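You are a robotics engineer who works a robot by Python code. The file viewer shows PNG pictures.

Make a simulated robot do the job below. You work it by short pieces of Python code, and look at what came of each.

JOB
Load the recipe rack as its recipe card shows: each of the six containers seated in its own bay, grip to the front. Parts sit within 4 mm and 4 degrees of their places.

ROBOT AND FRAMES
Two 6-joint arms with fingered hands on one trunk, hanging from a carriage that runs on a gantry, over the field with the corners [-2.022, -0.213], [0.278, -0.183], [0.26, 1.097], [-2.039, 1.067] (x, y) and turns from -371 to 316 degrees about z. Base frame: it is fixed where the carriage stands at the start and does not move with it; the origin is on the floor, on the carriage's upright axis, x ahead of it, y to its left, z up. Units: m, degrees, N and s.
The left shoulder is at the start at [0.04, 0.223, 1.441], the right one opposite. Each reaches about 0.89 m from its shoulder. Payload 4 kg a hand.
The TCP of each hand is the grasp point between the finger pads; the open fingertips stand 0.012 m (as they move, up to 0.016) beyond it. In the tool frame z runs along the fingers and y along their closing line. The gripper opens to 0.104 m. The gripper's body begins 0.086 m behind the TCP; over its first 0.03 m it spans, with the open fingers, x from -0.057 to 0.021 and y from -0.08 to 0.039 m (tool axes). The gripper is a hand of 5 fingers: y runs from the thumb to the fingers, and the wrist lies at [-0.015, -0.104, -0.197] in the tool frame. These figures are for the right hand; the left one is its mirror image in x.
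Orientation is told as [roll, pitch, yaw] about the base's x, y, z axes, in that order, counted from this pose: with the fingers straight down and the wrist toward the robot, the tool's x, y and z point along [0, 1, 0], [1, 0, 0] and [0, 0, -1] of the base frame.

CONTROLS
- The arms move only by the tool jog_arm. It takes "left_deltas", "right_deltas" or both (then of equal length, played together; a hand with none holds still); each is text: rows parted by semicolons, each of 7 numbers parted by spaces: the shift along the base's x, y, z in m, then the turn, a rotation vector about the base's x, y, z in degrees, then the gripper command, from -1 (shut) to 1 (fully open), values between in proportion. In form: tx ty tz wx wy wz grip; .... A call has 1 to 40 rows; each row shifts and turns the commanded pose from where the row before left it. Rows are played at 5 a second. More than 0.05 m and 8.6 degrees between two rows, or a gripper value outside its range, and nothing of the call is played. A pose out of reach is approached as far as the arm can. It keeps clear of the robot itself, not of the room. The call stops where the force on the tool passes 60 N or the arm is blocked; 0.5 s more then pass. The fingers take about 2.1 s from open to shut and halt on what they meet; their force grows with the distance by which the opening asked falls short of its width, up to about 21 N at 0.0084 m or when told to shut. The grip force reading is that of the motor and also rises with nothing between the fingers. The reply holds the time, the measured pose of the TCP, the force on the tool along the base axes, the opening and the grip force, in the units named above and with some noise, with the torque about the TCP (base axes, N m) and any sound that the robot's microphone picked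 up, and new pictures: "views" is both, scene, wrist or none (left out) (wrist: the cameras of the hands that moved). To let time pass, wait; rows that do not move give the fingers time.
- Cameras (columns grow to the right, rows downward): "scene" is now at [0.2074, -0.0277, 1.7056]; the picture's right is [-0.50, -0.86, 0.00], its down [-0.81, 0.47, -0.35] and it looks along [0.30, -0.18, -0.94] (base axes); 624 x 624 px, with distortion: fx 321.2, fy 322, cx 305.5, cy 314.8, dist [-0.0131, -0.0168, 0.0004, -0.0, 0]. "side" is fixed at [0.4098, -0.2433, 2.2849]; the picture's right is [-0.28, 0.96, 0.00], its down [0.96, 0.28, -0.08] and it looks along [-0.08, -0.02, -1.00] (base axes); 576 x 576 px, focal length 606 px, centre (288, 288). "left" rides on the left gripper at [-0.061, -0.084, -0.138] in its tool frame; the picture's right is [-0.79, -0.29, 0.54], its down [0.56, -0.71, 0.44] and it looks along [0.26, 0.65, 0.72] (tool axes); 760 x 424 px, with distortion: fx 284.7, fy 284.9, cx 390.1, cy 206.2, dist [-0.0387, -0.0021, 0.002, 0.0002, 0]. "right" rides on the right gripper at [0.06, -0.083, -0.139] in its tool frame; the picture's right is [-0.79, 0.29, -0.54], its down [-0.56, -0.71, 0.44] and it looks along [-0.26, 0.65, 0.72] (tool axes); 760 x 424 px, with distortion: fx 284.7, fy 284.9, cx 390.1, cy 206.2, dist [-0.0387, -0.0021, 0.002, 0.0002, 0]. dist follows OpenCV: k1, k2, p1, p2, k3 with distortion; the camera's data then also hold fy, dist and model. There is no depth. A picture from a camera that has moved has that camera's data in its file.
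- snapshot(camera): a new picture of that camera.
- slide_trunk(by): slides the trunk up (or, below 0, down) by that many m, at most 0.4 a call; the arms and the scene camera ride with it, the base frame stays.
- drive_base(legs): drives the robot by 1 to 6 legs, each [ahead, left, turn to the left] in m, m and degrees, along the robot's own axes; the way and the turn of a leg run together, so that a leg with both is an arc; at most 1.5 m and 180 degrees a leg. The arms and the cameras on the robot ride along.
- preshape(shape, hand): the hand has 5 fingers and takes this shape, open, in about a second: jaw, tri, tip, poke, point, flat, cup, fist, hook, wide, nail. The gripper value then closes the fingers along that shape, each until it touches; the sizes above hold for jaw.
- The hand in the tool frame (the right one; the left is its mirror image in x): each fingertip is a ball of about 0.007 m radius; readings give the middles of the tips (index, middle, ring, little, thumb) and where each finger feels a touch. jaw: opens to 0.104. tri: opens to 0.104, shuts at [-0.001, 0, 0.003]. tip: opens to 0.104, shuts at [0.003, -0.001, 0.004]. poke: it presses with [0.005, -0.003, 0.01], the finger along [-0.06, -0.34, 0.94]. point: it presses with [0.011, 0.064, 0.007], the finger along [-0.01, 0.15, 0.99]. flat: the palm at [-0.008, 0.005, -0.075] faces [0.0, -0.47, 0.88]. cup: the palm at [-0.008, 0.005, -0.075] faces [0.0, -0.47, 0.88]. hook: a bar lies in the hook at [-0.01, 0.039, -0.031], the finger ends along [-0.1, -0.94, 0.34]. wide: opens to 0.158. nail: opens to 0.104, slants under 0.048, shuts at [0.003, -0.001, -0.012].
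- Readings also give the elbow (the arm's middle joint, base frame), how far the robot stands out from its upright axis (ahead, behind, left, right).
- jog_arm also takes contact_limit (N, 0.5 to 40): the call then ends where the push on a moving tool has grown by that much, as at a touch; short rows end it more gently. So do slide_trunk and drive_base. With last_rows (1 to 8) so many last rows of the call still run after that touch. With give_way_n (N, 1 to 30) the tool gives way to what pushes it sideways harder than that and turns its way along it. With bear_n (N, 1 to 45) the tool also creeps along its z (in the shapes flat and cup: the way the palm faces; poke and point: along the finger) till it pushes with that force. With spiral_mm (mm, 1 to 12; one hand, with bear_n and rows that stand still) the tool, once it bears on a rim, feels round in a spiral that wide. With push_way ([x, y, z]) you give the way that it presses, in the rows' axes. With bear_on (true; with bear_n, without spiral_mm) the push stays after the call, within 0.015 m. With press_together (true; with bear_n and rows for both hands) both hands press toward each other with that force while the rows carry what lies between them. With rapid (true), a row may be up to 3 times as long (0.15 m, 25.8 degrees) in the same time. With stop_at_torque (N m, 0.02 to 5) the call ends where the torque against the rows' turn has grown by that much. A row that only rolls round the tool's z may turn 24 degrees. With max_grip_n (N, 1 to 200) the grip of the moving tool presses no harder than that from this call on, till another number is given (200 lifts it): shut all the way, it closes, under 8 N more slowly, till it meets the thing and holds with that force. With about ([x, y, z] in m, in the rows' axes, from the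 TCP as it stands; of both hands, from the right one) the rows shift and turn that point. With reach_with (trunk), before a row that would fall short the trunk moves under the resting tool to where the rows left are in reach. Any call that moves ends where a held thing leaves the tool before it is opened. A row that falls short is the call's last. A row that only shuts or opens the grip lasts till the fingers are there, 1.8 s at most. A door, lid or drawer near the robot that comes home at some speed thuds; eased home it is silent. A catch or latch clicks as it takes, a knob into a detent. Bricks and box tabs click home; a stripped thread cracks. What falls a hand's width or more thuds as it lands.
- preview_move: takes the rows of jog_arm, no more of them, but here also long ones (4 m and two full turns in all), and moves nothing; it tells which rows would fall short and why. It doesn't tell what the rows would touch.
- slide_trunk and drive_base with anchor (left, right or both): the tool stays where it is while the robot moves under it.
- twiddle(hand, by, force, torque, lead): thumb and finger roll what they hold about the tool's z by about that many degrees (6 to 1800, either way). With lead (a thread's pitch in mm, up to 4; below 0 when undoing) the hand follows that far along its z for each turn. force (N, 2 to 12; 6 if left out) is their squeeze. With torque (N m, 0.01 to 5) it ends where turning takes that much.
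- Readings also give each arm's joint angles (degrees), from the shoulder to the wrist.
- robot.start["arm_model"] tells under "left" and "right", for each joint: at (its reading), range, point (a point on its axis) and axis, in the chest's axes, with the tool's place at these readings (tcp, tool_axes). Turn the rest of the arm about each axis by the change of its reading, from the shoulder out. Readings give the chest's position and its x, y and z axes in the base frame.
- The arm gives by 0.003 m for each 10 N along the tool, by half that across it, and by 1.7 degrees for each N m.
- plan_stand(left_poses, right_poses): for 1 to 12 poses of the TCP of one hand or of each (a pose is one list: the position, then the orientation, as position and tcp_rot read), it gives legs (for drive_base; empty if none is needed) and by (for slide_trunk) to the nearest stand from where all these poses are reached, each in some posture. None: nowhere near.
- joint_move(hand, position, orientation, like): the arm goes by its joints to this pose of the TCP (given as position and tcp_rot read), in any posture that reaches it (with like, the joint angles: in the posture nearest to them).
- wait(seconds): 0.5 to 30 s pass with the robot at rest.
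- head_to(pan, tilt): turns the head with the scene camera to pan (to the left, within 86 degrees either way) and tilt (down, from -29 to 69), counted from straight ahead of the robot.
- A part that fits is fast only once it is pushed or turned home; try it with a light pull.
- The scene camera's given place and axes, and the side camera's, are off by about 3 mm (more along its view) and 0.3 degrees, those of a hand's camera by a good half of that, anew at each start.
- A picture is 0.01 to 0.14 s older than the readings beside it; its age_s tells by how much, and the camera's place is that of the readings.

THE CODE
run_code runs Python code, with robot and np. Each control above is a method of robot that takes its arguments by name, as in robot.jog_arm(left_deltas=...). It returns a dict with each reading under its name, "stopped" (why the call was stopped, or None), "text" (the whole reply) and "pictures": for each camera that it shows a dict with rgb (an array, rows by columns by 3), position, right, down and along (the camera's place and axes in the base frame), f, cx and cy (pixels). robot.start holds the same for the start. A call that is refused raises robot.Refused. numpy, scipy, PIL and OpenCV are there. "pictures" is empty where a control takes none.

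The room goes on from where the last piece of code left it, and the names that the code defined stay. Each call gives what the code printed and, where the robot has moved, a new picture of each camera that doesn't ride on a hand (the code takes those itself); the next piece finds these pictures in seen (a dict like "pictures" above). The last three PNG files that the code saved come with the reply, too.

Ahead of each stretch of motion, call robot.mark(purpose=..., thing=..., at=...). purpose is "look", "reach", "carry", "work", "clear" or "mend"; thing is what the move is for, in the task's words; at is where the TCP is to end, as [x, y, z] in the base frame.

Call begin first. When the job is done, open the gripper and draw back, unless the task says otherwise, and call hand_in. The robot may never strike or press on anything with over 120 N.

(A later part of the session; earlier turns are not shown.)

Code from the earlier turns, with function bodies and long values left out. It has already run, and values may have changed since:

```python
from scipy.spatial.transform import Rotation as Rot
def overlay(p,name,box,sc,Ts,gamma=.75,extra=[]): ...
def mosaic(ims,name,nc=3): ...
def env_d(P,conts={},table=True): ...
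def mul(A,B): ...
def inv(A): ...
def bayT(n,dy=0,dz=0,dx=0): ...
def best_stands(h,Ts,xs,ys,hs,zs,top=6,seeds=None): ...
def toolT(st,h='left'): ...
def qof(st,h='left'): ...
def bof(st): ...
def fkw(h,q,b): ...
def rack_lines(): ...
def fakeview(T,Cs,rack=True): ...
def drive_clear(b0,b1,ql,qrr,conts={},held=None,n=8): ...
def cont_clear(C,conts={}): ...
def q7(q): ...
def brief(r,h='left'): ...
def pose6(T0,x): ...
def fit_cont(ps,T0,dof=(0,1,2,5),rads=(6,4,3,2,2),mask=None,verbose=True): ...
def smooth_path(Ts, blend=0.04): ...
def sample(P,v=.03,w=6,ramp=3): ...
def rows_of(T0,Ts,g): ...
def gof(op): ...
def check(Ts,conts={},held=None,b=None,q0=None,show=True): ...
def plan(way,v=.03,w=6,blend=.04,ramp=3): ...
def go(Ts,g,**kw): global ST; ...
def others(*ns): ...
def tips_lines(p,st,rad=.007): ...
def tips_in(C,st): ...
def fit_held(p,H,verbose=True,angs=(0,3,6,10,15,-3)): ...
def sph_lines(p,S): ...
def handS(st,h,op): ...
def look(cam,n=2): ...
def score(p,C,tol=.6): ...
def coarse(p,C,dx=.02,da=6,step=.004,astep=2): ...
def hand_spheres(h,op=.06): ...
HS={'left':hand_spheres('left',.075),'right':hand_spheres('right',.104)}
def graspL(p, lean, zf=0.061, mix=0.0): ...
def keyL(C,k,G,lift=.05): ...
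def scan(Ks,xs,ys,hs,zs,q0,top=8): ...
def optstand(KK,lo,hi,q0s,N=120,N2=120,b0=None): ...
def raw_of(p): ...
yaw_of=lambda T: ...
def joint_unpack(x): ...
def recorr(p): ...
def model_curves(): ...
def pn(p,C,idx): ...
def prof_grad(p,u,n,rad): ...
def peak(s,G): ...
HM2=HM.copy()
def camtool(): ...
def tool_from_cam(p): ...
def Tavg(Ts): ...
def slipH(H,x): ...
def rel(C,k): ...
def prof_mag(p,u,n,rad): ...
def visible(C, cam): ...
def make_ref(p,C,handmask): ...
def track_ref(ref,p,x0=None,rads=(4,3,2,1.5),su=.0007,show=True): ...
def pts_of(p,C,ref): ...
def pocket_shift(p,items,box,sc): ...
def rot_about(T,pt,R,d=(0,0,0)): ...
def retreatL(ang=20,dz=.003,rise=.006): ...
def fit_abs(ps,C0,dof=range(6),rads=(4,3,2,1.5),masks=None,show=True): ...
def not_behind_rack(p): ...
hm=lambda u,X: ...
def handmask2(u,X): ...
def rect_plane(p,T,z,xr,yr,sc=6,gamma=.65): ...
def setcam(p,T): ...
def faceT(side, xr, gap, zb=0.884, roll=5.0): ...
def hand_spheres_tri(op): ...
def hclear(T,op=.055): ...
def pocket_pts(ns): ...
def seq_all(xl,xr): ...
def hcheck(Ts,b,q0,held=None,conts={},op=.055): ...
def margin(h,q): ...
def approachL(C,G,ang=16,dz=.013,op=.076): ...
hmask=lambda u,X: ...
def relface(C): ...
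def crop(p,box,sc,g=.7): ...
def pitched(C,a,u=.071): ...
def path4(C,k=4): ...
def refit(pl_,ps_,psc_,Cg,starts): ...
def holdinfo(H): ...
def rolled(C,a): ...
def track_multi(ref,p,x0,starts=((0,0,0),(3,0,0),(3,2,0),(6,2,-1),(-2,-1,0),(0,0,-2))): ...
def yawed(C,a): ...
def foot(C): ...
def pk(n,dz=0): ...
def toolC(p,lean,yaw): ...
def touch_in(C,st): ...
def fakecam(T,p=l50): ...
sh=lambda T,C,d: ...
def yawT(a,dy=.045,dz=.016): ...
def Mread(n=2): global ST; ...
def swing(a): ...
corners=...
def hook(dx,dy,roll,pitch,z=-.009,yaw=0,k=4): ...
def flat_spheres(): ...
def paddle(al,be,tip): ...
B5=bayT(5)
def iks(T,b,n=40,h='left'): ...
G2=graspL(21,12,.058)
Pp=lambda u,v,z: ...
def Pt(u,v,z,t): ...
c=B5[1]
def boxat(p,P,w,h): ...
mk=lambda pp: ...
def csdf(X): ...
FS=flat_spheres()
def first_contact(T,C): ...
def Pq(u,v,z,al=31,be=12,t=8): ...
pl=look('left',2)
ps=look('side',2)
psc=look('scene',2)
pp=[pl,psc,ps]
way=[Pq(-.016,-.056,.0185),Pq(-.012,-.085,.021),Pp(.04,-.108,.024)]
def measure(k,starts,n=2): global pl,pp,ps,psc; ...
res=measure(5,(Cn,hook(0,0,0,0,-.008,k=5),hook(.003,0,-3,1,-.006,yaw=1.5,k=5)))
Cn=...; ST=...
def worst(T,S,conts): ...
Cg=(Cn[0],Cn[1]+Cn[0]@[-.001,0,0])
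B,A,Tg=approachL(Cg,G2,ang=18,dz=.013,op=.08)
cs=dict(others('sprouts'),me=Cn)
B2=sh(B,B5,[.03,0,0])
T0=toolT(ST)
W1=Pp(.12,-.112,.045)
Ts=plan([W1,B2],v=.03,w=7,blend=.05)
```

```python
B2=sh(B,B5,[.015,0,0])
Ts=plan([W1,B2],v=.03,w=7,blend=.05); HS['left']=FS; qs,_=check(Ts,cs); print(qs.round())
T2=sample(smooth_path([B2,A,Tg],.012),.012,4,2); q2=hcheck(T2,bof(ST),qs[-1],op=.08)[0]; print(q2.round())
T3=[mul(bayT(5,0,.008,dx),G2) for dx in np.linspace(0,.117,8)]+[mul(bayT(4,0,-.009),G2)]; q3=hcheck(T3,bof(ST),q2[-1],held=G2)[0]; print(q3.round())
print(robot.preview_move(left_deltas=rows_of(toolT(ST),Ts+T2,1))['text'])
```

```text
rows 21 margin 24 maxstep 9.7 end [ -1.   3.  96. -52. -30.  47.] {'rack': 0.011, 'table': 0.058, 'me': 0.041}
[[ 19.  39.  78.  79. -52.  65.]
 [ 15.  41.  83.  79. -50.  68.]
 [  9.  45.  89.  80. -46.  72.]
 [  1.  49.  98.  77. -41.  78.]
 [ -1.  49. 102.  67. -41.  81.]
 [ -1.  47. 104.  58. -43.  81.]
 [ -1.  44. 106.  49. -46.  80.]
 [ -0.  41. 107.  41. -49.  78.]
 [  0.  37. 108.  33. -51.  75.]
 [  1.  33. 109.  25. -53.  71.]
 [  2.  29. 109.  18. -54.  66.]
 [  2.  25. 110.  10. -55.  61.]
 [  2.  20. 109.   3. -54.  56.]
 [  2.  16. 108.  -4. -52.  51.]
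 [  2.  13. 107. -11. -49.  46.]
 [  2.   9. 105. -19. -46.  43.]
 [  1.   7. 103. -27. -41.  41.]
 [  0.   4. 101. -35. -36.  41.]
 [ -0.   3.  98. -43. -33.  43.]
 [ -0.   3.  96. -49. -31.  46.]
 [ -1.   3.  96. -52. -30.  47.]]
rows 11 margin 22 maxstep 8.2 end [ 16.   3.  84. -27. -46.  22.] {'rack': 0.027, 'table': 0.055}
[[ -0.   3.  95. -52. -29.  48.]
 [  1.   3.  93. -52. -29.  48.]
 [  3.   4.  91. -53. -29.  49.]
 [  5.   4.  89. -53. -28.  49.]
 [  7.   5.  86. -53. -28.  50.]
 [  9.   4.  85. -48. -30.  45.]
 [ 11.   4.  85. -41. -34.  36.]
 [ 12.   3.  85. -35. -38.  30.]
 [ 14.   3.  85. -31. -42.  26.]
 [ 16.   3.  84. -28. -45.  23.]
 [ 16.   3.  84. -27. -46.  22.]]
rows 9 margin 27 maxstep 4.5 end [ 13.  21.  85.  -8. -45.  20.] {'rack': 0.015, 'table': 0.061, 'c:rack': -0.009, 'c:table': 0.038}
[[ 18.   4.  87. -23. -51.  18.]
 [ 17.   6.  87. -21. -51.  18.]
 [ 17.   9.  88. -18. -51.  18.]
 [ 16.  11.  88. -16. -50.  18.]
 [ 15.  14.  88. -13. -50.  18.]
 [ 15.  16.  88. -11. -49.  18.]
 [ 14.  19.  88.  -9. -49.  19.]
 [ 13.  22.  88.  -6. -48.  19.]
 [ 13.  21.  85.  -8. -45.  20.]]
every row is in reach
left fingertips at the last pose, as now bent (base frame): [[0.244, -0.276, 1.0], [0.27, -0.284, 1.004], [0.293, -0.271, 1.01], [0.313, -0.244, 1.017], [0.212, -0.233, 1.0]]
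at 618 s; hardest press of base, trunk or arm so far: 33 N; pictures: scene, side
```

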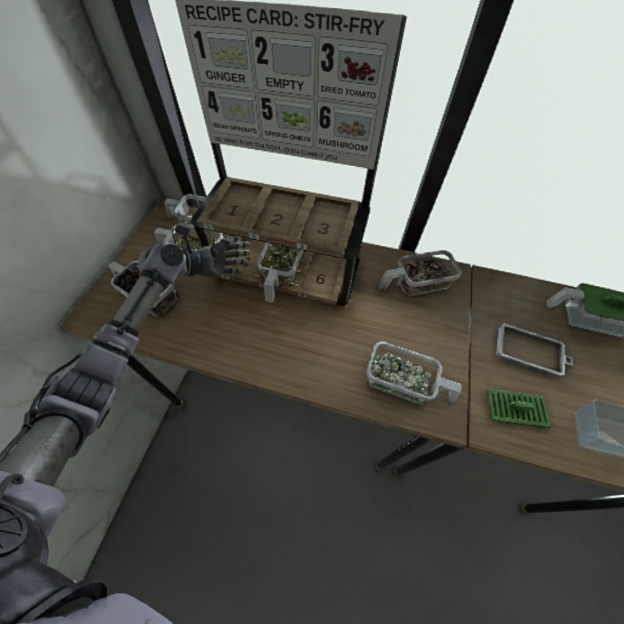

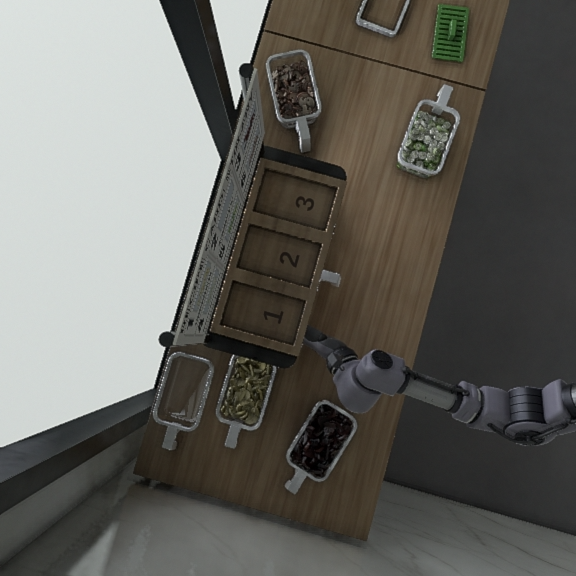

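```python
robot.mark(purpose='reach',thing='bean sprouts container',at=Tg[1].tolist())
r=go(Ts,1)
ST=robot.preshape(shape='tri',hand='left'); brief(ST)
Cn=measure(5,(Cn,),2)[0]
overlay(pl,'l2.png',(100,0,660,424),2.5,[Cn],gamma=.6,extra=[pk(5),foot(Cn)])
```

```text
t 623.7 stopped: None | pos [0.2595, -0.1303, 0.9727] rot [12.0, -40.6, -88.3] F [-0.1, 0.2, 0.2] M [-0.01, -0.01, 0.0] open 0.0 0.0 q [-0.9, 3.4, 0.0, 95.6, -52.6, -29.5, 48.4] base [0.0352, 0.4983, -102.6] 1.3507
    left joints allow a turn about the tool's z of: [190.0, -150.0]
   err mm [ 0.3  0.5 -0.2] deg [-0.2   0.16 -0.08]
t 624.9 stopped: None | pos [0.2595, -0.1305, 0.9725] rot [12.0, -40.6, -88.3] F [0.4, 0.3, -0.3] M [-0.02, 0.01, -0.02] open 0.0999 0.1 q [-0.8, 3.5, 0.0, 95.5, -52.7, -29.5, 48.4] base [0.0352, 0.4983, -102.6] 1.3507
abs fit inliers 407 of 564 pos [ 0.2635 -0.3016  0.9011] rpy [ 0.4   1.96 91.66]
vs bay 5 : out 2.1  right 0.8  up -5.9 mm; roll 0.40 pitch 1.96 yaw 0.87
[[67.5, 40.8, -7.9], [-64.5, 38.8, -3.4], [68.6, -37.2, -8.5], [-63.3, -39.2, -4.0]]
at 628 s; hardest press of base, trunk or arm so far: 33 N; pictures: scene, side, l2.png
```

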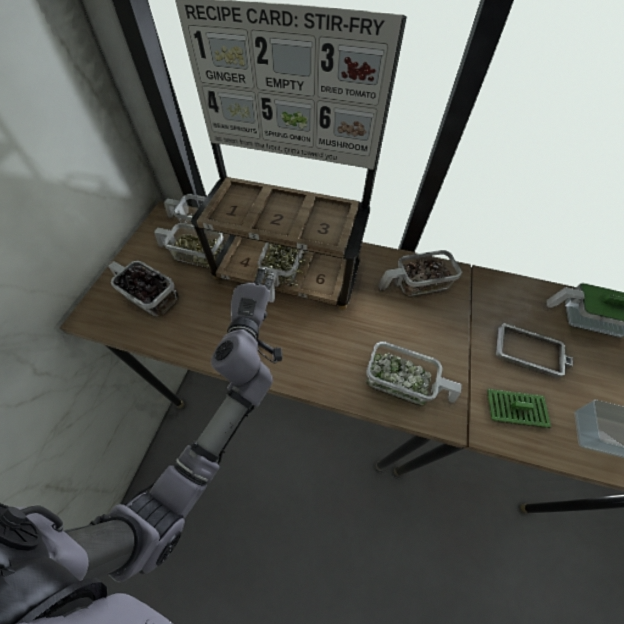

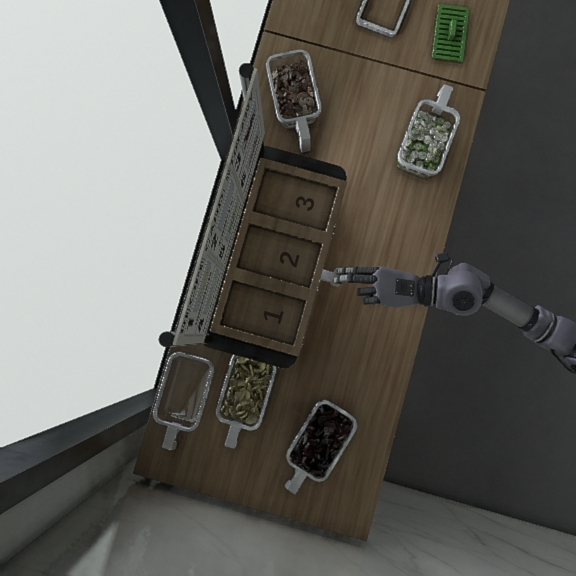

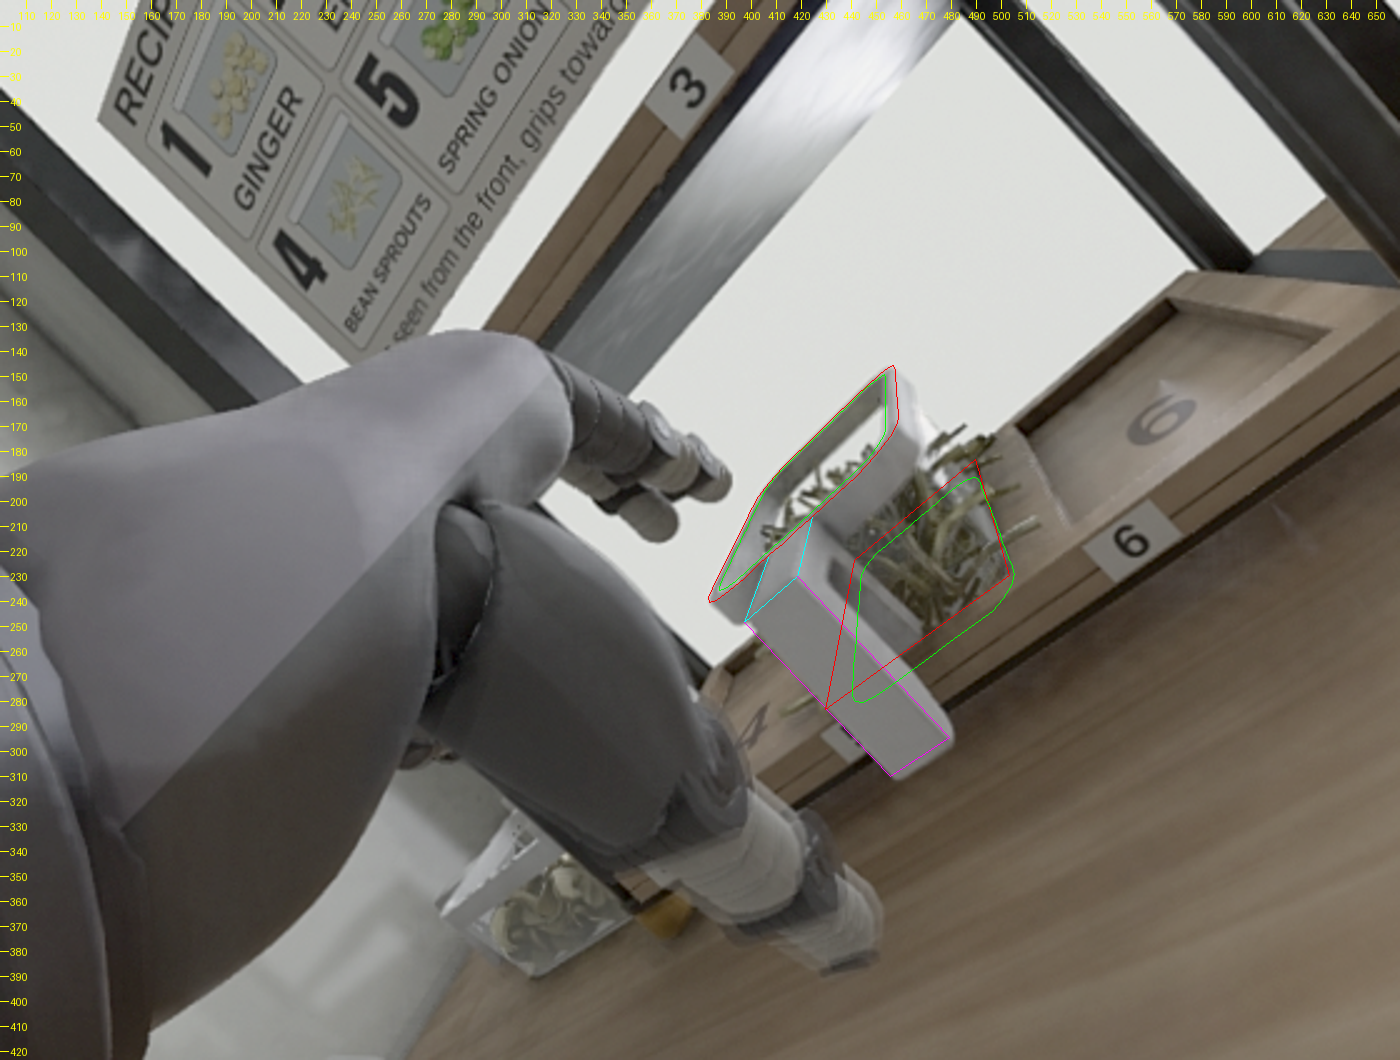

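```python
ims=[]
for i in range(4):
    p=look('left',1); ims.append(crop(p,(450,150,530,250),7,.6))
mosaic(ims,'m.png',2)
def hline(C,z,v=.043): return np.array([[u,v+z*.08,z] for u in (-.07,.07)])@C[0].T+C[1]
overlay(p,'l2.png',(450,150,530,250),12,[Cn],gamma=.6,extra=[pk(5),foot(Cn),hline(Cn,.01),hline(Cn,.02),hline(Cn,.03)])
```

```text
at 634 s; hardest press of base, trunk or arm so far: 33 N; pictures: m.png, l2.png
```

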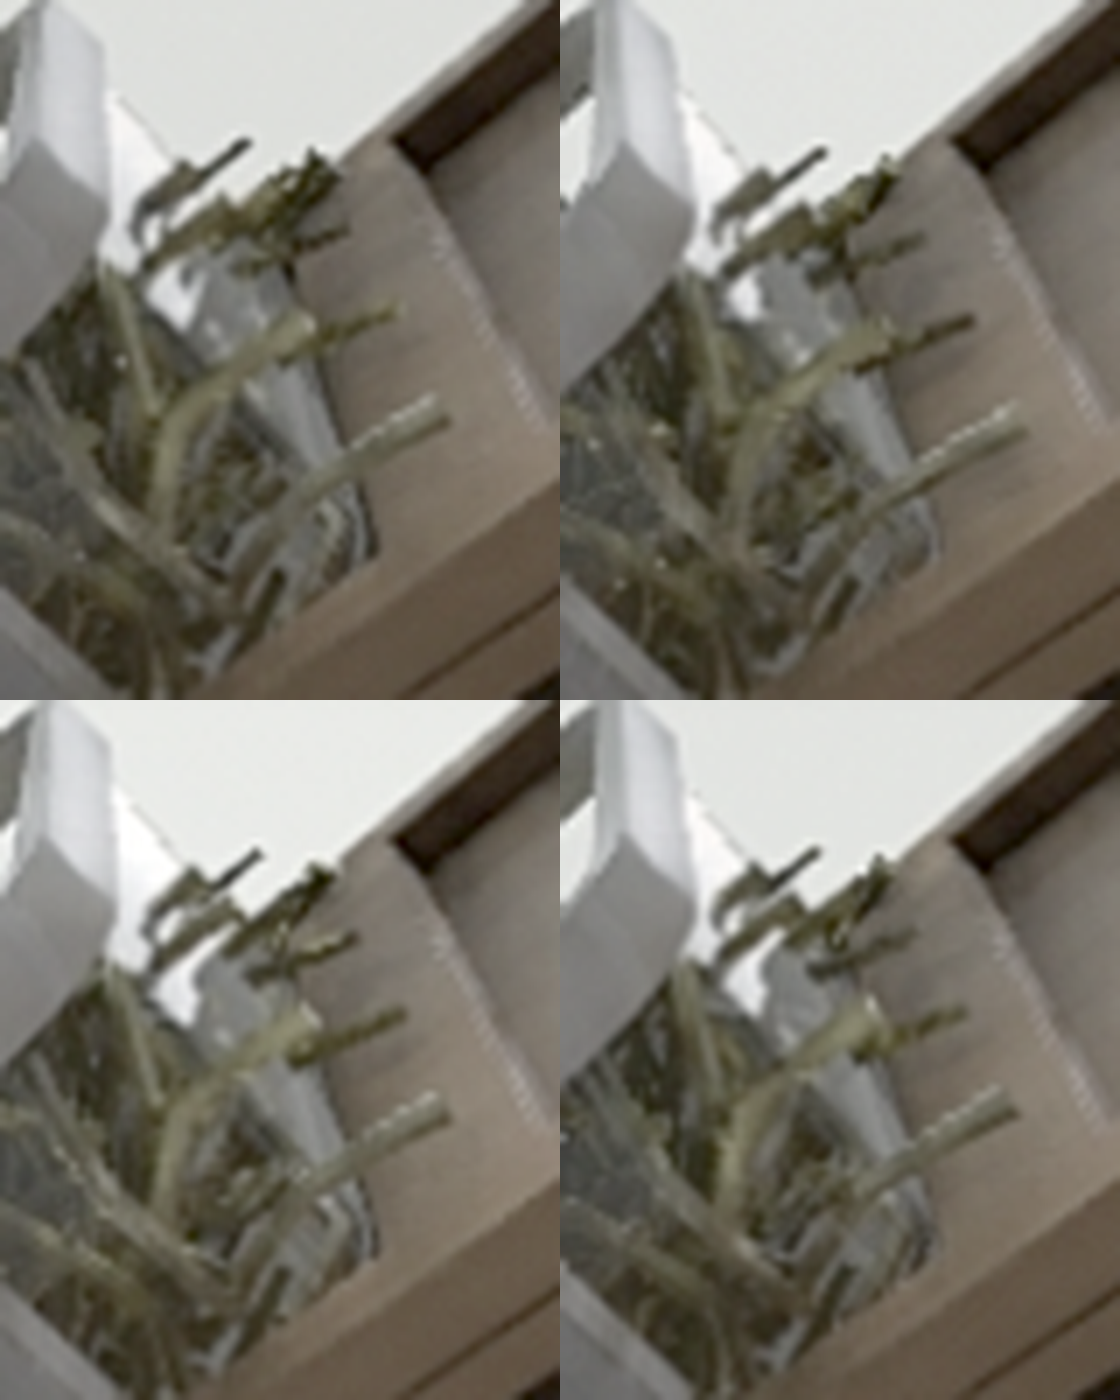

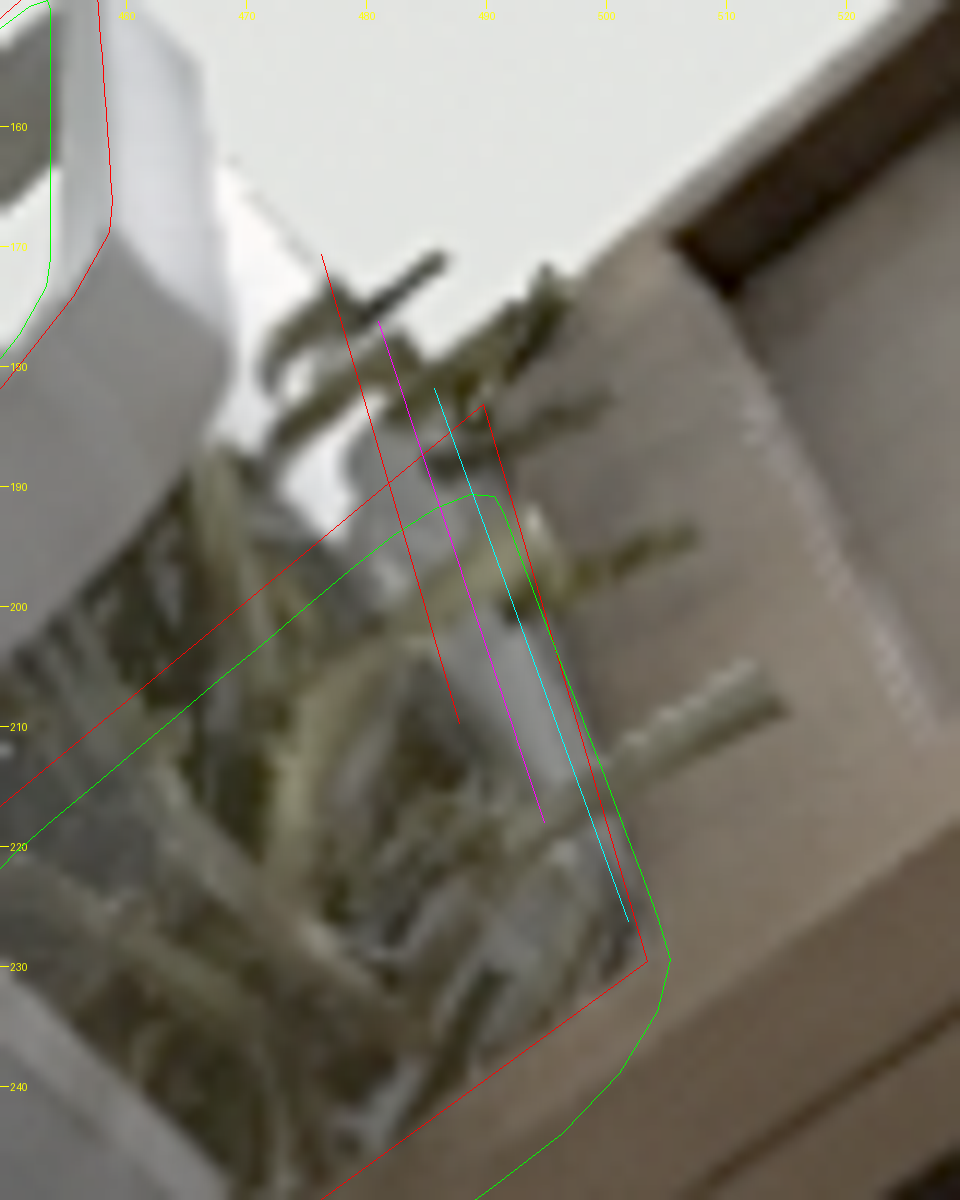

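```python
Cg=(Cn[0],Cn[1]+Cn[0]@[-.002,0,-.0005])
B,A,Tg=approachL(Cg,G2,ang=18,dz=.013,op=.08)
T2=plan([A,Tg],v=.012,w=4,blend=.012,ramp=2); r_=hcheck(T2,bof(ST),qof(ST),op=.08)
S=hand_spheres_tri(.08)
for T in T2: 
    tp=((np.array([[-.011,.049,.003],[.01,.049,.004],[0,-.049,.003]])@T[0].T+T[1]-Cn[1])@Cn[0]*1000).round(0).tolist(); print(tp)
```

```text
rows 11 margin 22 maxstep 8.8 end [ 16.   3.  84. -27. -46.  23.] {'rack': 0.027, 'table': 0.054}
[[123.0, 10.0, 103.0], [125.0, -11.0, 106.0], [201.0, -1.0, 44.0]]
[[115.0, 10.0, 103.0], [118.0, -11.0, 106.0], [193.0, -1.0, 43.0]]
[[104.0, 10.0, 102.0], [106.0, -10.0, 105.0], [182.0, -1.0, 42.0]]
[[92.0, 11.0, 101.0], [94.0, -10.0, 104.0], [170.0, -0.0, 41.0]]
[[80.0, 11.0, 100.0], [82.0, -10.0, 103.0], [158.0, -0.0, 40.0]]
[[69.0, 11.0, 94.0], [72.0, -10.0, 97.0], [149.0, 0.0, 38.0]]
[[66.0, 11.0, 86.0], [68.0, -10.0, 89.0], [150.0, 0.0, 35.0]]
[[63.0, 11.0, 77.0], [65.0, -10.0, 80.0], [150.0, 0.0, 32.0]]
[[60.0, 11.0, 68.0], [61.0, -10.0, 71.0], [150.0, 0.0, 29.0]]
[[58.0, 11.0, 62.0], [59.0, -10.0, 66.0], [150.0, 0.0, 27.0]]
[[57.0, 11.0, 60.0], [58.0, -10.0, 63.0], [150.0, 0.0, 27.0]]
at 634 s; hardest press of base, trunk or arm so far: 33 N; pictures: none, as the robot has not moved
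```

```python
r=go(T2,gof(.08),contact_limit=8)
print(tips_in(Cn,ST))
if r['stopped'] is None:
    r=go([toolT(ST)]*10,-1)
    print(tips_in(Cn,ST)); print(ST['left_touch'])
    pl=look('left',1); Cq=fit_abs([pl],Cn,rads=(8,6,4,3,2,1.5)); rel(Cq,5); ref=make_ref(pl,Cq,HM2); holdinfo(ref['H'])
    overlay(pl,'l2.png',(200,0,760,424),2.5,[Cq],gamma=.6,extra=[pk(5)])
```

```text
t 642.3 stopped: None | pos [0.2594, -0.1962, 0.9445] rot [11.9, -23.0, -88.5] F [0.6, 0.3, 1.6] M [-0.01, 0.0, 0.0] open 0.0815 0.1 q [16.1, 3.7, 0.0, 84.0, -27.2, -45.8, 22.7] base [0.0352, 0.4983, -102.6] 1.3507
    left joints allow a turn about the tool's z of: [180.0, -140.0]
   err mm [-0.6 -0.9  0.2] deg [-0.04 -0.31 -0.18]
[[ 57.9   9.8  58.2]
 [ 59.7  -9.2  62.6]
 [132.1 -12.2 100.3]
 [137.  -26.2 108.5]
 [148.    0.6  26.5]]
t 645.4 stopped: None | pos [0.2591, -0.1958, 0.9441] rot [11.9, -22.6, -88.4] F [-0.1, -0.5, 0.0] M [0.16, 0.07, 0.01] open 0.0541 21.3 q [16.2, 3.7, 0.0, 84.0, -27.1, -46.2, 22.6] base [0.0352, 0.4983, -102.6] 1.3507
    left_mean force: [-0.21, -0.09, 0.35]
    left_touch: [[-0.0078, 0.0318, 0.0034], [0.0093, 0.032, 0.0023], -, -, [0.0014, -0.0341, 0.0054]]
    right_mean force: [-0.11, -0.04, 0.08]
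    left joints allow a turn about the tool's z of: [180.0, -140.0]
   err mm [-0.3  0.4 -0.4] deg [0.4  0.01 0.1 ]
[[ 70.2   9.7  53.7]
 [ 70.   -8.9  57.7]
 [133.8 -10.4 109.2]
 [139.  -25.8 115.3]
 [139.   -0.5  30.6]]
[[-0.0078, 0.0318, 0.0034], [0.0093, 0.032, 0.0023], None, None, [0.0014, -0.0341, 0.0054]]
abs fit inliers 182 of 237 pos [ 0.2628 -0.3009  0.9043] rpy [ 0.04  3.43 91.43]
vs bay 5 : out 2.8  right 1.5  up -2.7 mm; roll 0.04 pitch 3.43 yaw 0.64
p 19.2 yaw -0.1 lean 11.2 [0.1033 0.0007 0.0461]
at 646 s; hardest press of base, trunk or arm so far: 33 N; pictures: scene, side, l2.png
```

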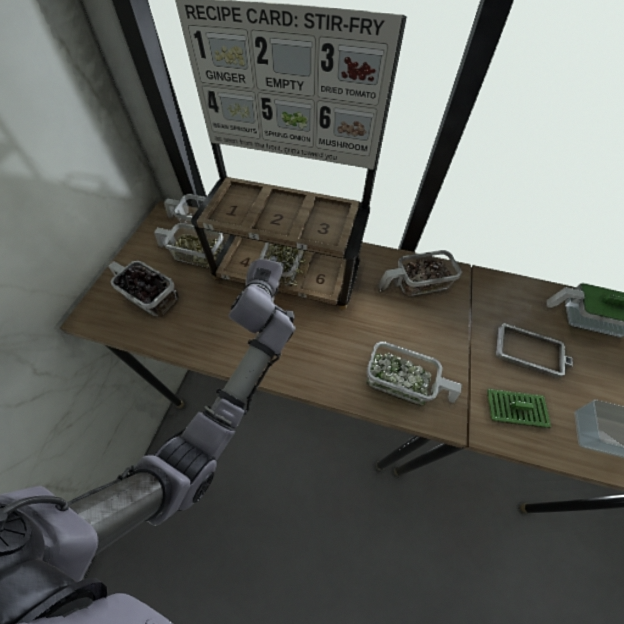

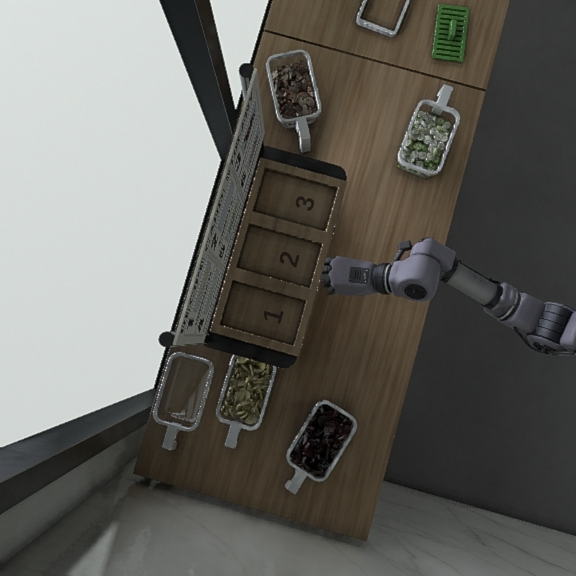

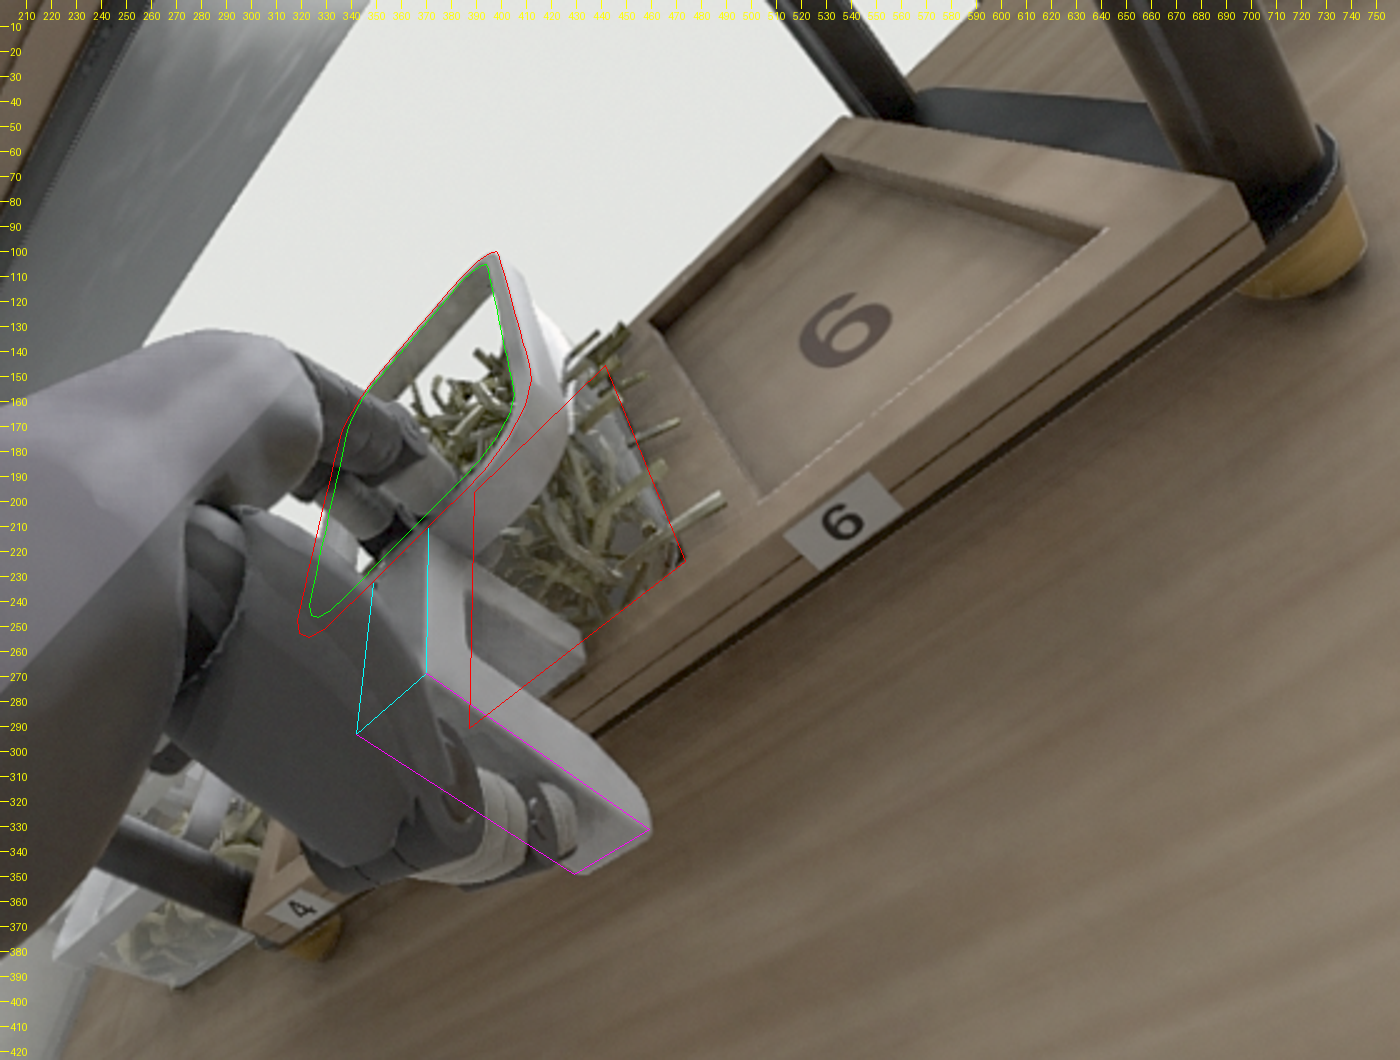

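```python
H=mul(inv(Cq),toolT(ST))
way=[mul(pitched(bayT(5,.001,.013),2.5),H),mul(pitched(bayT(4,0,.013),2.5),H),mul(pitched(bayT(4,0,.008),2.),H)]
Ts=plan(way,v=.016,w=4,blend=.008,ramp=2); r_=hcheck(Ts,bof(ST),qof(ST),held=H,conts=others('sprouts'))
if r_ and r_[1]['rack']>.005:
    robot.mark(purpose='carry',thing='bean sprouts container',at=mul(bayT(4,0,-.009),H)[1].tolist())
    r=go(Ts+[Ts[-1]]*2,-1)
    print('M',Mread(2))
    pl=look('left',1); Cq,x,ql=track_multi(ref,pl,np.zeros(6)); rel(Cq,4); print(corners(Cq,4)); holdinfo(mul(inv(Cq),toolT(ST)))
    overlay(pl,'l2.png',(200,0,760,424),2.5,[Cq],gamma=.6,extra=[pk(4),pk(5),foot(Cq)])
```

```text
rows 11 margin 26 maxstep 2.7 end [ 14.  21.  87.  -7. -47.  19.] {'rack': 0.013, 'table': 0.064, 'c:rack': -0.002, 'c:table': 0.045, 'c:ginger': 0.047}
t 649.6 stopped: None | pos [0.3785, -0.1967, 0.9599] rot [11.8, -21.5, -88.7] F [0.1, 0.7, -2.4] M [0.2, -0.02, 0.01] open 0.0538 21.1 q [13.4, 21.7, 0.0, 87.0, -7.0, -47.0, 20.2] base [0.0352, 0.4983, -102.6] 1.3507
    left_mean force: [-0.29, -0.2, -2.68]
    left_touch: [[-0.0079, 0.0308, 0.0027], [0.0092, 0.0321, 0.0033], -, -, [0.001, -0.0334, 0.0052]]
    right_mean force: [-0.14, 0.16, -0.23]
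    left joints allow a turn about the tool's z of: [150.0, -160.0]
   err mm [-0.1  1.2 -0. ] deg [-0.33  0.13  0.3 ]
M [0.217 0.    0.01 ]
track: inliers 206 of 209 slip mm [-0.1 -0.7 -0.8] deg [-0.31  0.36 -0.62]
vs bay 4 : out -0.5  right -0.9  up 11.8 mm; roll -0.08 pitch 2.66 yaw -0.43
[[65.7, 37.6, 8.7], [-66.1, 38.5, 14.8], [65.1, -40.4, 8.8], [-66.7, -39.4, 14.9]]
p 18.8 yaw -0.8 lean 11.2 [0.1039 0.003  0.046 ]
at 652 s; hardest press of base, trunk or arm so far: 33 N; pictures: scene, side, l2.png
```

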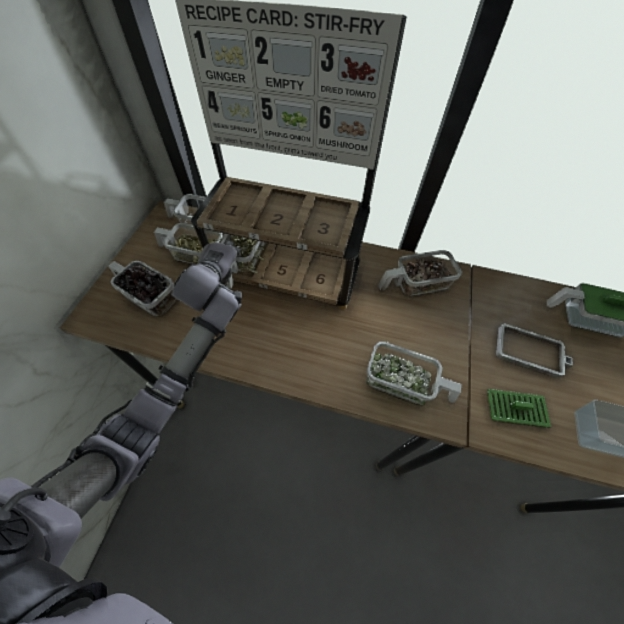

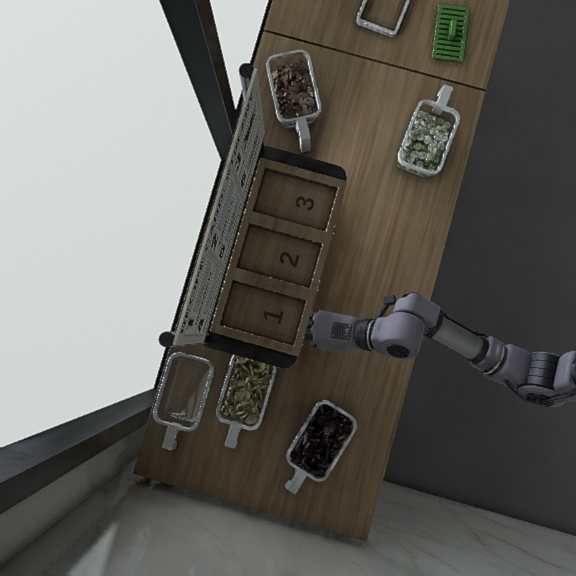

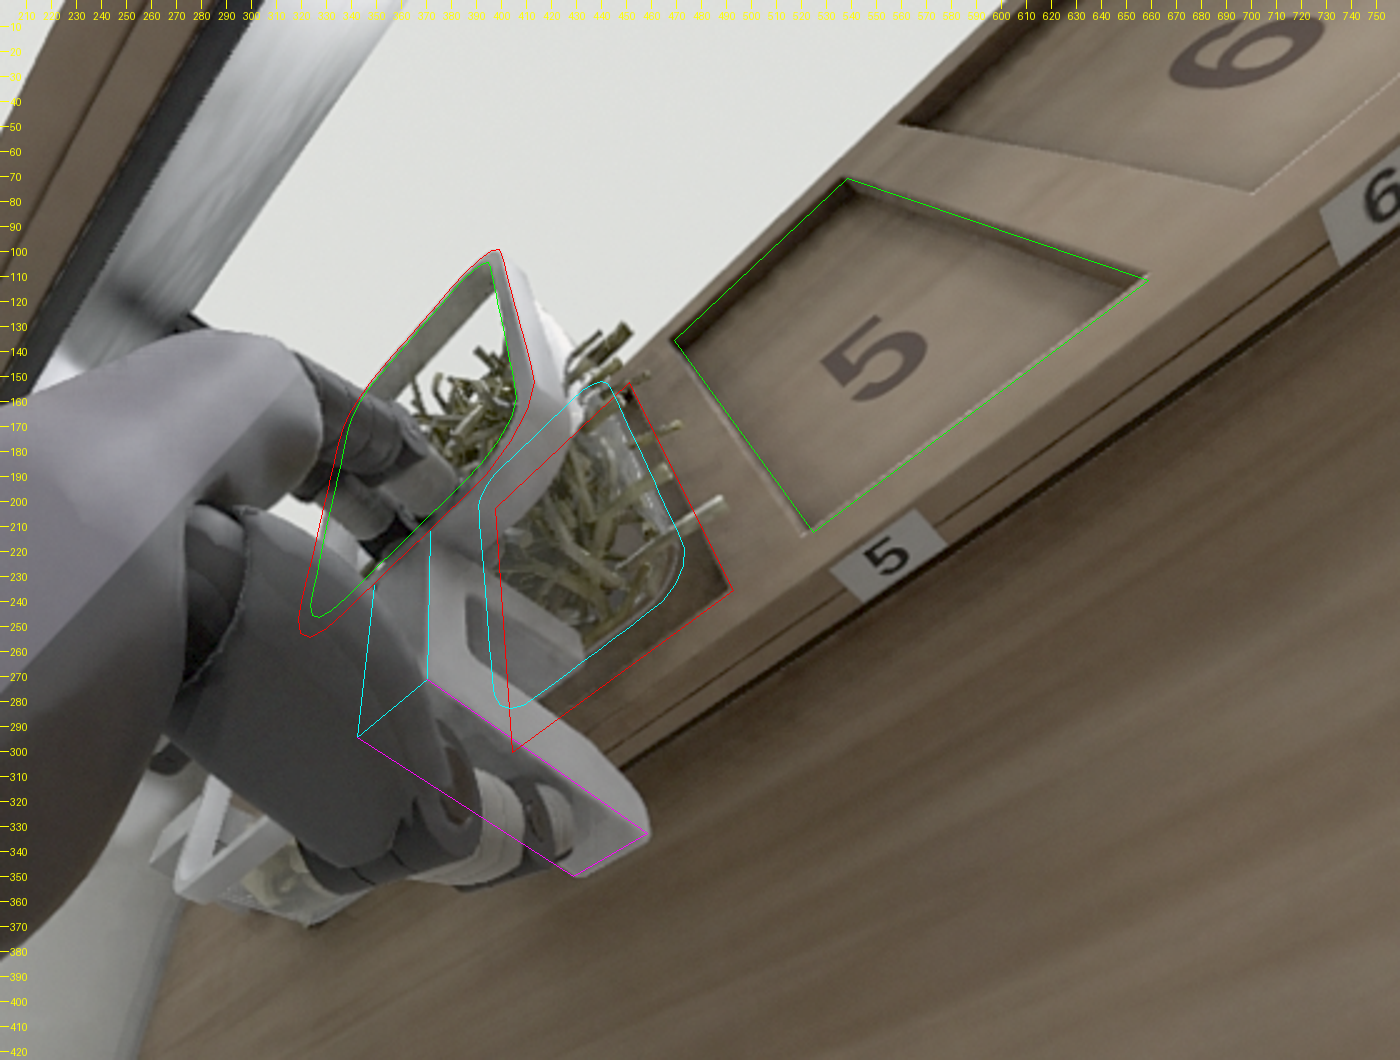

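```python
pl=look('left',1); Cq,x,ql=track_multi(ref,pl,x); H=mul(inv(Cq),toolT(ST)); rel(Cq,4)
way=[mul(pitched(bayT(4,0,.002),1.5),H),mul(pitched(bayT(4,0,-.005),.7),H),mul(pitched(bayT(4,0,-.0105),-.7),H)]
Ts=plan(way,v=.003,w=1,blend=.002,ramp=1); r_=hcheck(Ts,bof(ST),qof(ST))
if r_ and r_[1]['rack']>.003:
    r=go(Ts,-1,contact_limit=6)
    pl=look('left',1); Cq,x,ql=track_multi(ref,pl,x); rel(Cq,4); print(corners(Cq,4))
    overlay(pl,'l2.png',(200,0,760,424),2.5,[Cq],gamma=.6,extra=[pk(4),pk(5),foot(Cq)])
```

```text
track: inliers 196 of 209 slip mm [ 0.1 -0.8 -1.2] deg [-0.77  1.02 -0.55]
vs bay 4 : out -1.4  right -0.4  up 12.5 mm; roll -0.55 pitch 3.31 yaw -0.26
rows 7 margin 38 maxstep 0.8 end [ 16.  20.  84.  -5. -49.  17.] {'rack': 0.018, 'table': 0.061}
t 659.1 stopped: stopped in row 7 (left hand): the force on the tool changed by as much as was asked; the commanded pose now lies on the row's line, as far along as the tool got | pos [0.3779, -0.1987, 0.9464] rot [11.2, -18.4, -88.5] F [-0.3, 3.1, -0.5] M [0.06, 0.05, 0.03] open 0.0521 21.3 q [15.2, 21.1, 0.0, 84.5, -5.0, -48.9, 18.0] base [0.0352, 0.4983, -102.6] 1.3507
    left_touch: [[-0.0083, 0.0291, 0.003], [0.0098, 0.0305, 0.0026], -, -, [0.0007, -0.0342, 0.0047]]
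    left joints allow a turn about the tool's z of: [120.0, -130.0]
    stopped in row 7 (left hand): the force on the tool changed by as much as was asked; the commanded pose now lies on the row's line, as far along as the tool got
   err mm [-0.1 -0.3  3. ] deg [-0.92  0.13 -0.08]
track: inliers 194 of 209 slip mm [ 1.  -0.3 -1.3] deg [ 0.62  2.84 -0.2 ]
vs bay 4 : out -0.0  right 1.5  up -4.7 mm; roll 1.47 pitch 1.89 yaw 0.14
[[65.9, 40.6, -5.9], [-66.0, 40.3, -1.5], [66.0, -37.3, -7.9], [-65.9, -37.7, -3.5]]
at 660 s; hardest press of base, trunk or arm so far: 33 N; pictures: scene, side, l2.png
```

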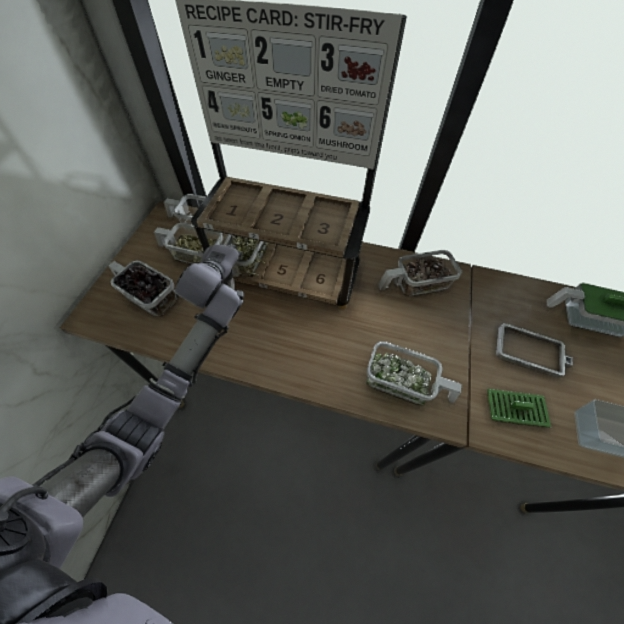

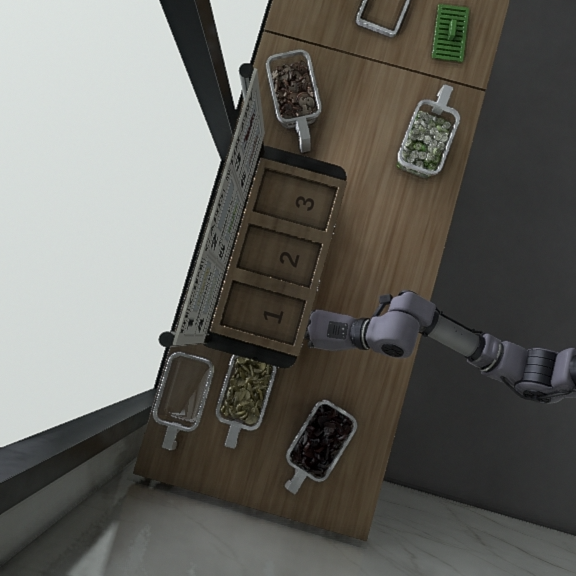

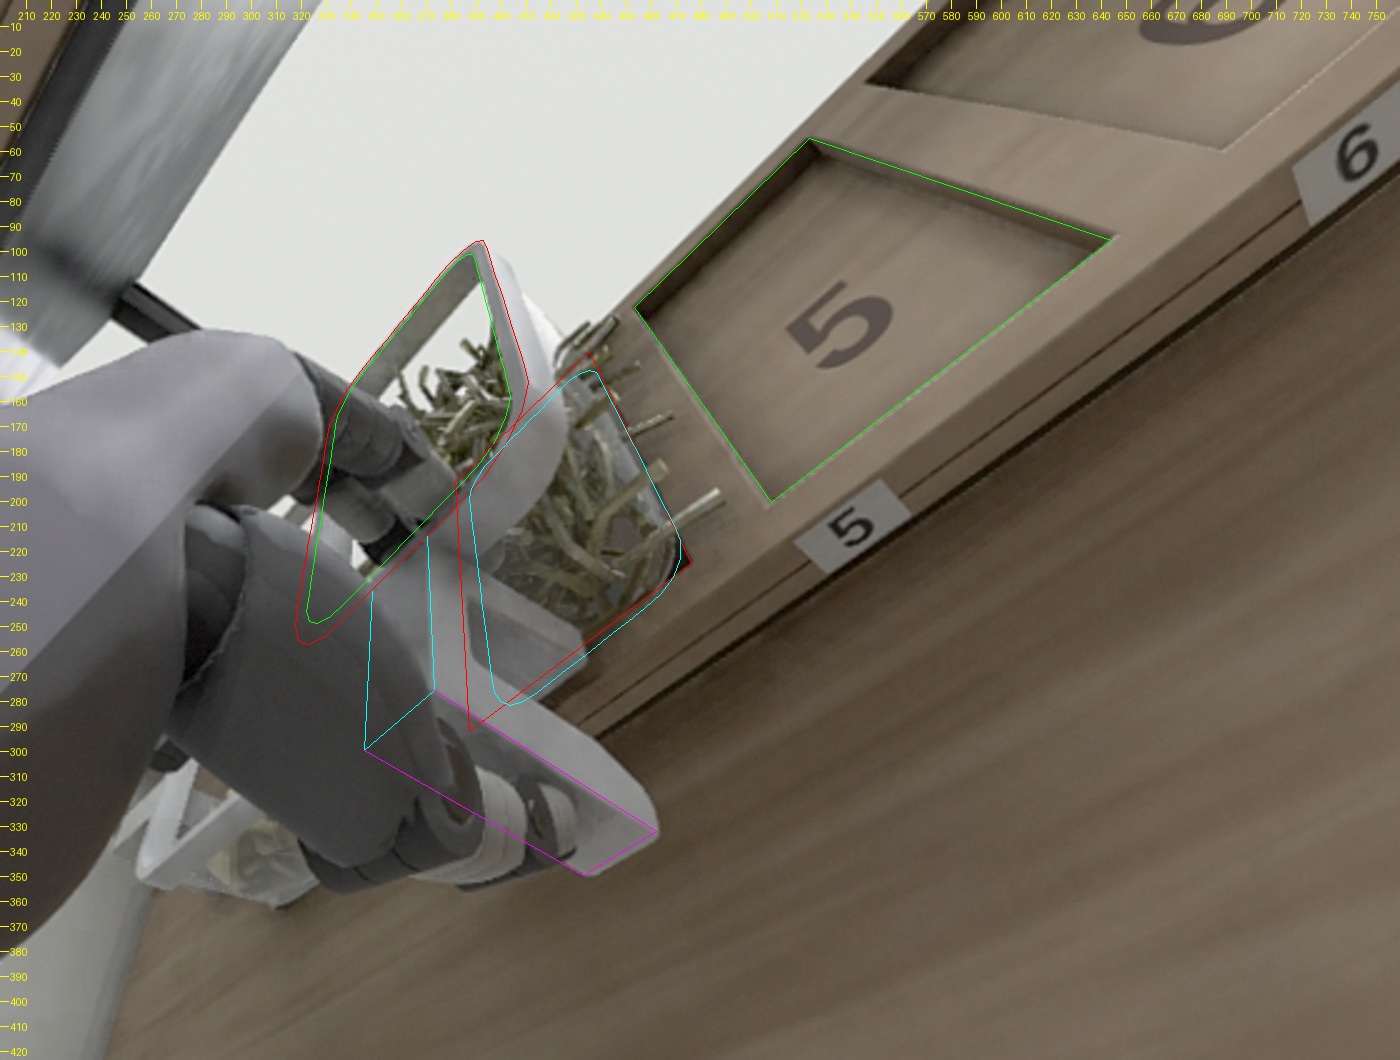

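```python
robot.mark(purpose='clear',thing='bean sprouts container',at=retreatL(ang=25,dz=.004,rise=.008)[1][1].tolist())
r=go([toolT(ST)]*4,gof(.074)); print(tips_in(Cq,ST))
A_,B_=retreatL(ang=25,dz=.004,rise=.008)
Ts=plan([A_,B_],v=.014,w=5,blend=.008,ramp=2); r_=hcheck(Ts,bof(ST),qof(ST),op=.074)
tt=np.array(ST['left_fingertips'])[[0,1,4]]
for T in Ts: print(((tt@T[0].T+T[1]-Cq[1])@Cq[0]*1000).round(0).tolist())
```

```text
t 662.2 stopped: None | pos [0.3787, -0.1994, 0.9468] rot [11.1, -17.9, -88.6] F [-0.2, 1.1, 0.3] M [-0.03, 0.01, -0.01] open 0.0754 0.1 q [15.4, 21.3, 0.0, 84.4, -4.3, -49.4, 17.6] base [0.0352, 0.4983, -102.6] 1.3507
    left_mean force: [-0.35, 1.2, -0.03]
    right_mean force: [-0.19, 0.14, 0.25]
    left joints allow a turn about the tool's z of: [120.0, -130.0]
   err mm [ 0.8 -0.7  0.4] deg [ 0.5   0.11 -0.13]
[[ 57.2   9.5  53.7]
 [ 59.2  -9.5  58. ]
 [124.4 -12.7 104.3]
 [129.7 -26.9 111.6]
 [144.   -0.5  32.1]]
rows 10 margin 16 maxstep 20.4 end [ -4.  26.  89. -51. -23.  71.] {'rack': 0.025, 'table': 0.062}
[[58.0, 10.0, 56.0], [60.0, -9.0, 61.0], [144.0, -0.0, 32.0]]
[[60.0, 10.0, 61.0], [62.0, -9.0, 66.0], [145.0, -0.0, 33.0]]
[[63.0, 10.0, 69.0], [66.0, -9.0, 73.0], [145.0, -0.0, 33.0]]
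[[66.0, 10.0, 76.0], [69.0, -9.0, 80.0], [145.0, -0.0, 34.0]]
[[70.0, 10.0, 84.0], [73.0, -9.0, 87.0], [145.0, -0.0, 35.0]]
[[75.0, 10.0, 91.0], [78.0, -9.0, 94.0], [145.0, -0.0, 36.0]]
[[88.0, 11.0, 96.0], [91.0, -9.0, 99.0], [157.0, -0.0, 39.0]]
[[101.0, 11.0, 99.0], [104.0, -9.0, 102.0], [170.0, -0.0, 42.0]]
[[110.0, 11.0, 101.0], [113.0, -8.0, 104.0], [179.0, -0.0, 44.0]]
[[114.0, 11.0, 102.0], [118.0, -8.0, 105.0], [184.0, -0.0, 45.0]]
at 663 s; hardest press of base, trunk or arm so far: 33 N; pictures: scene, side
```

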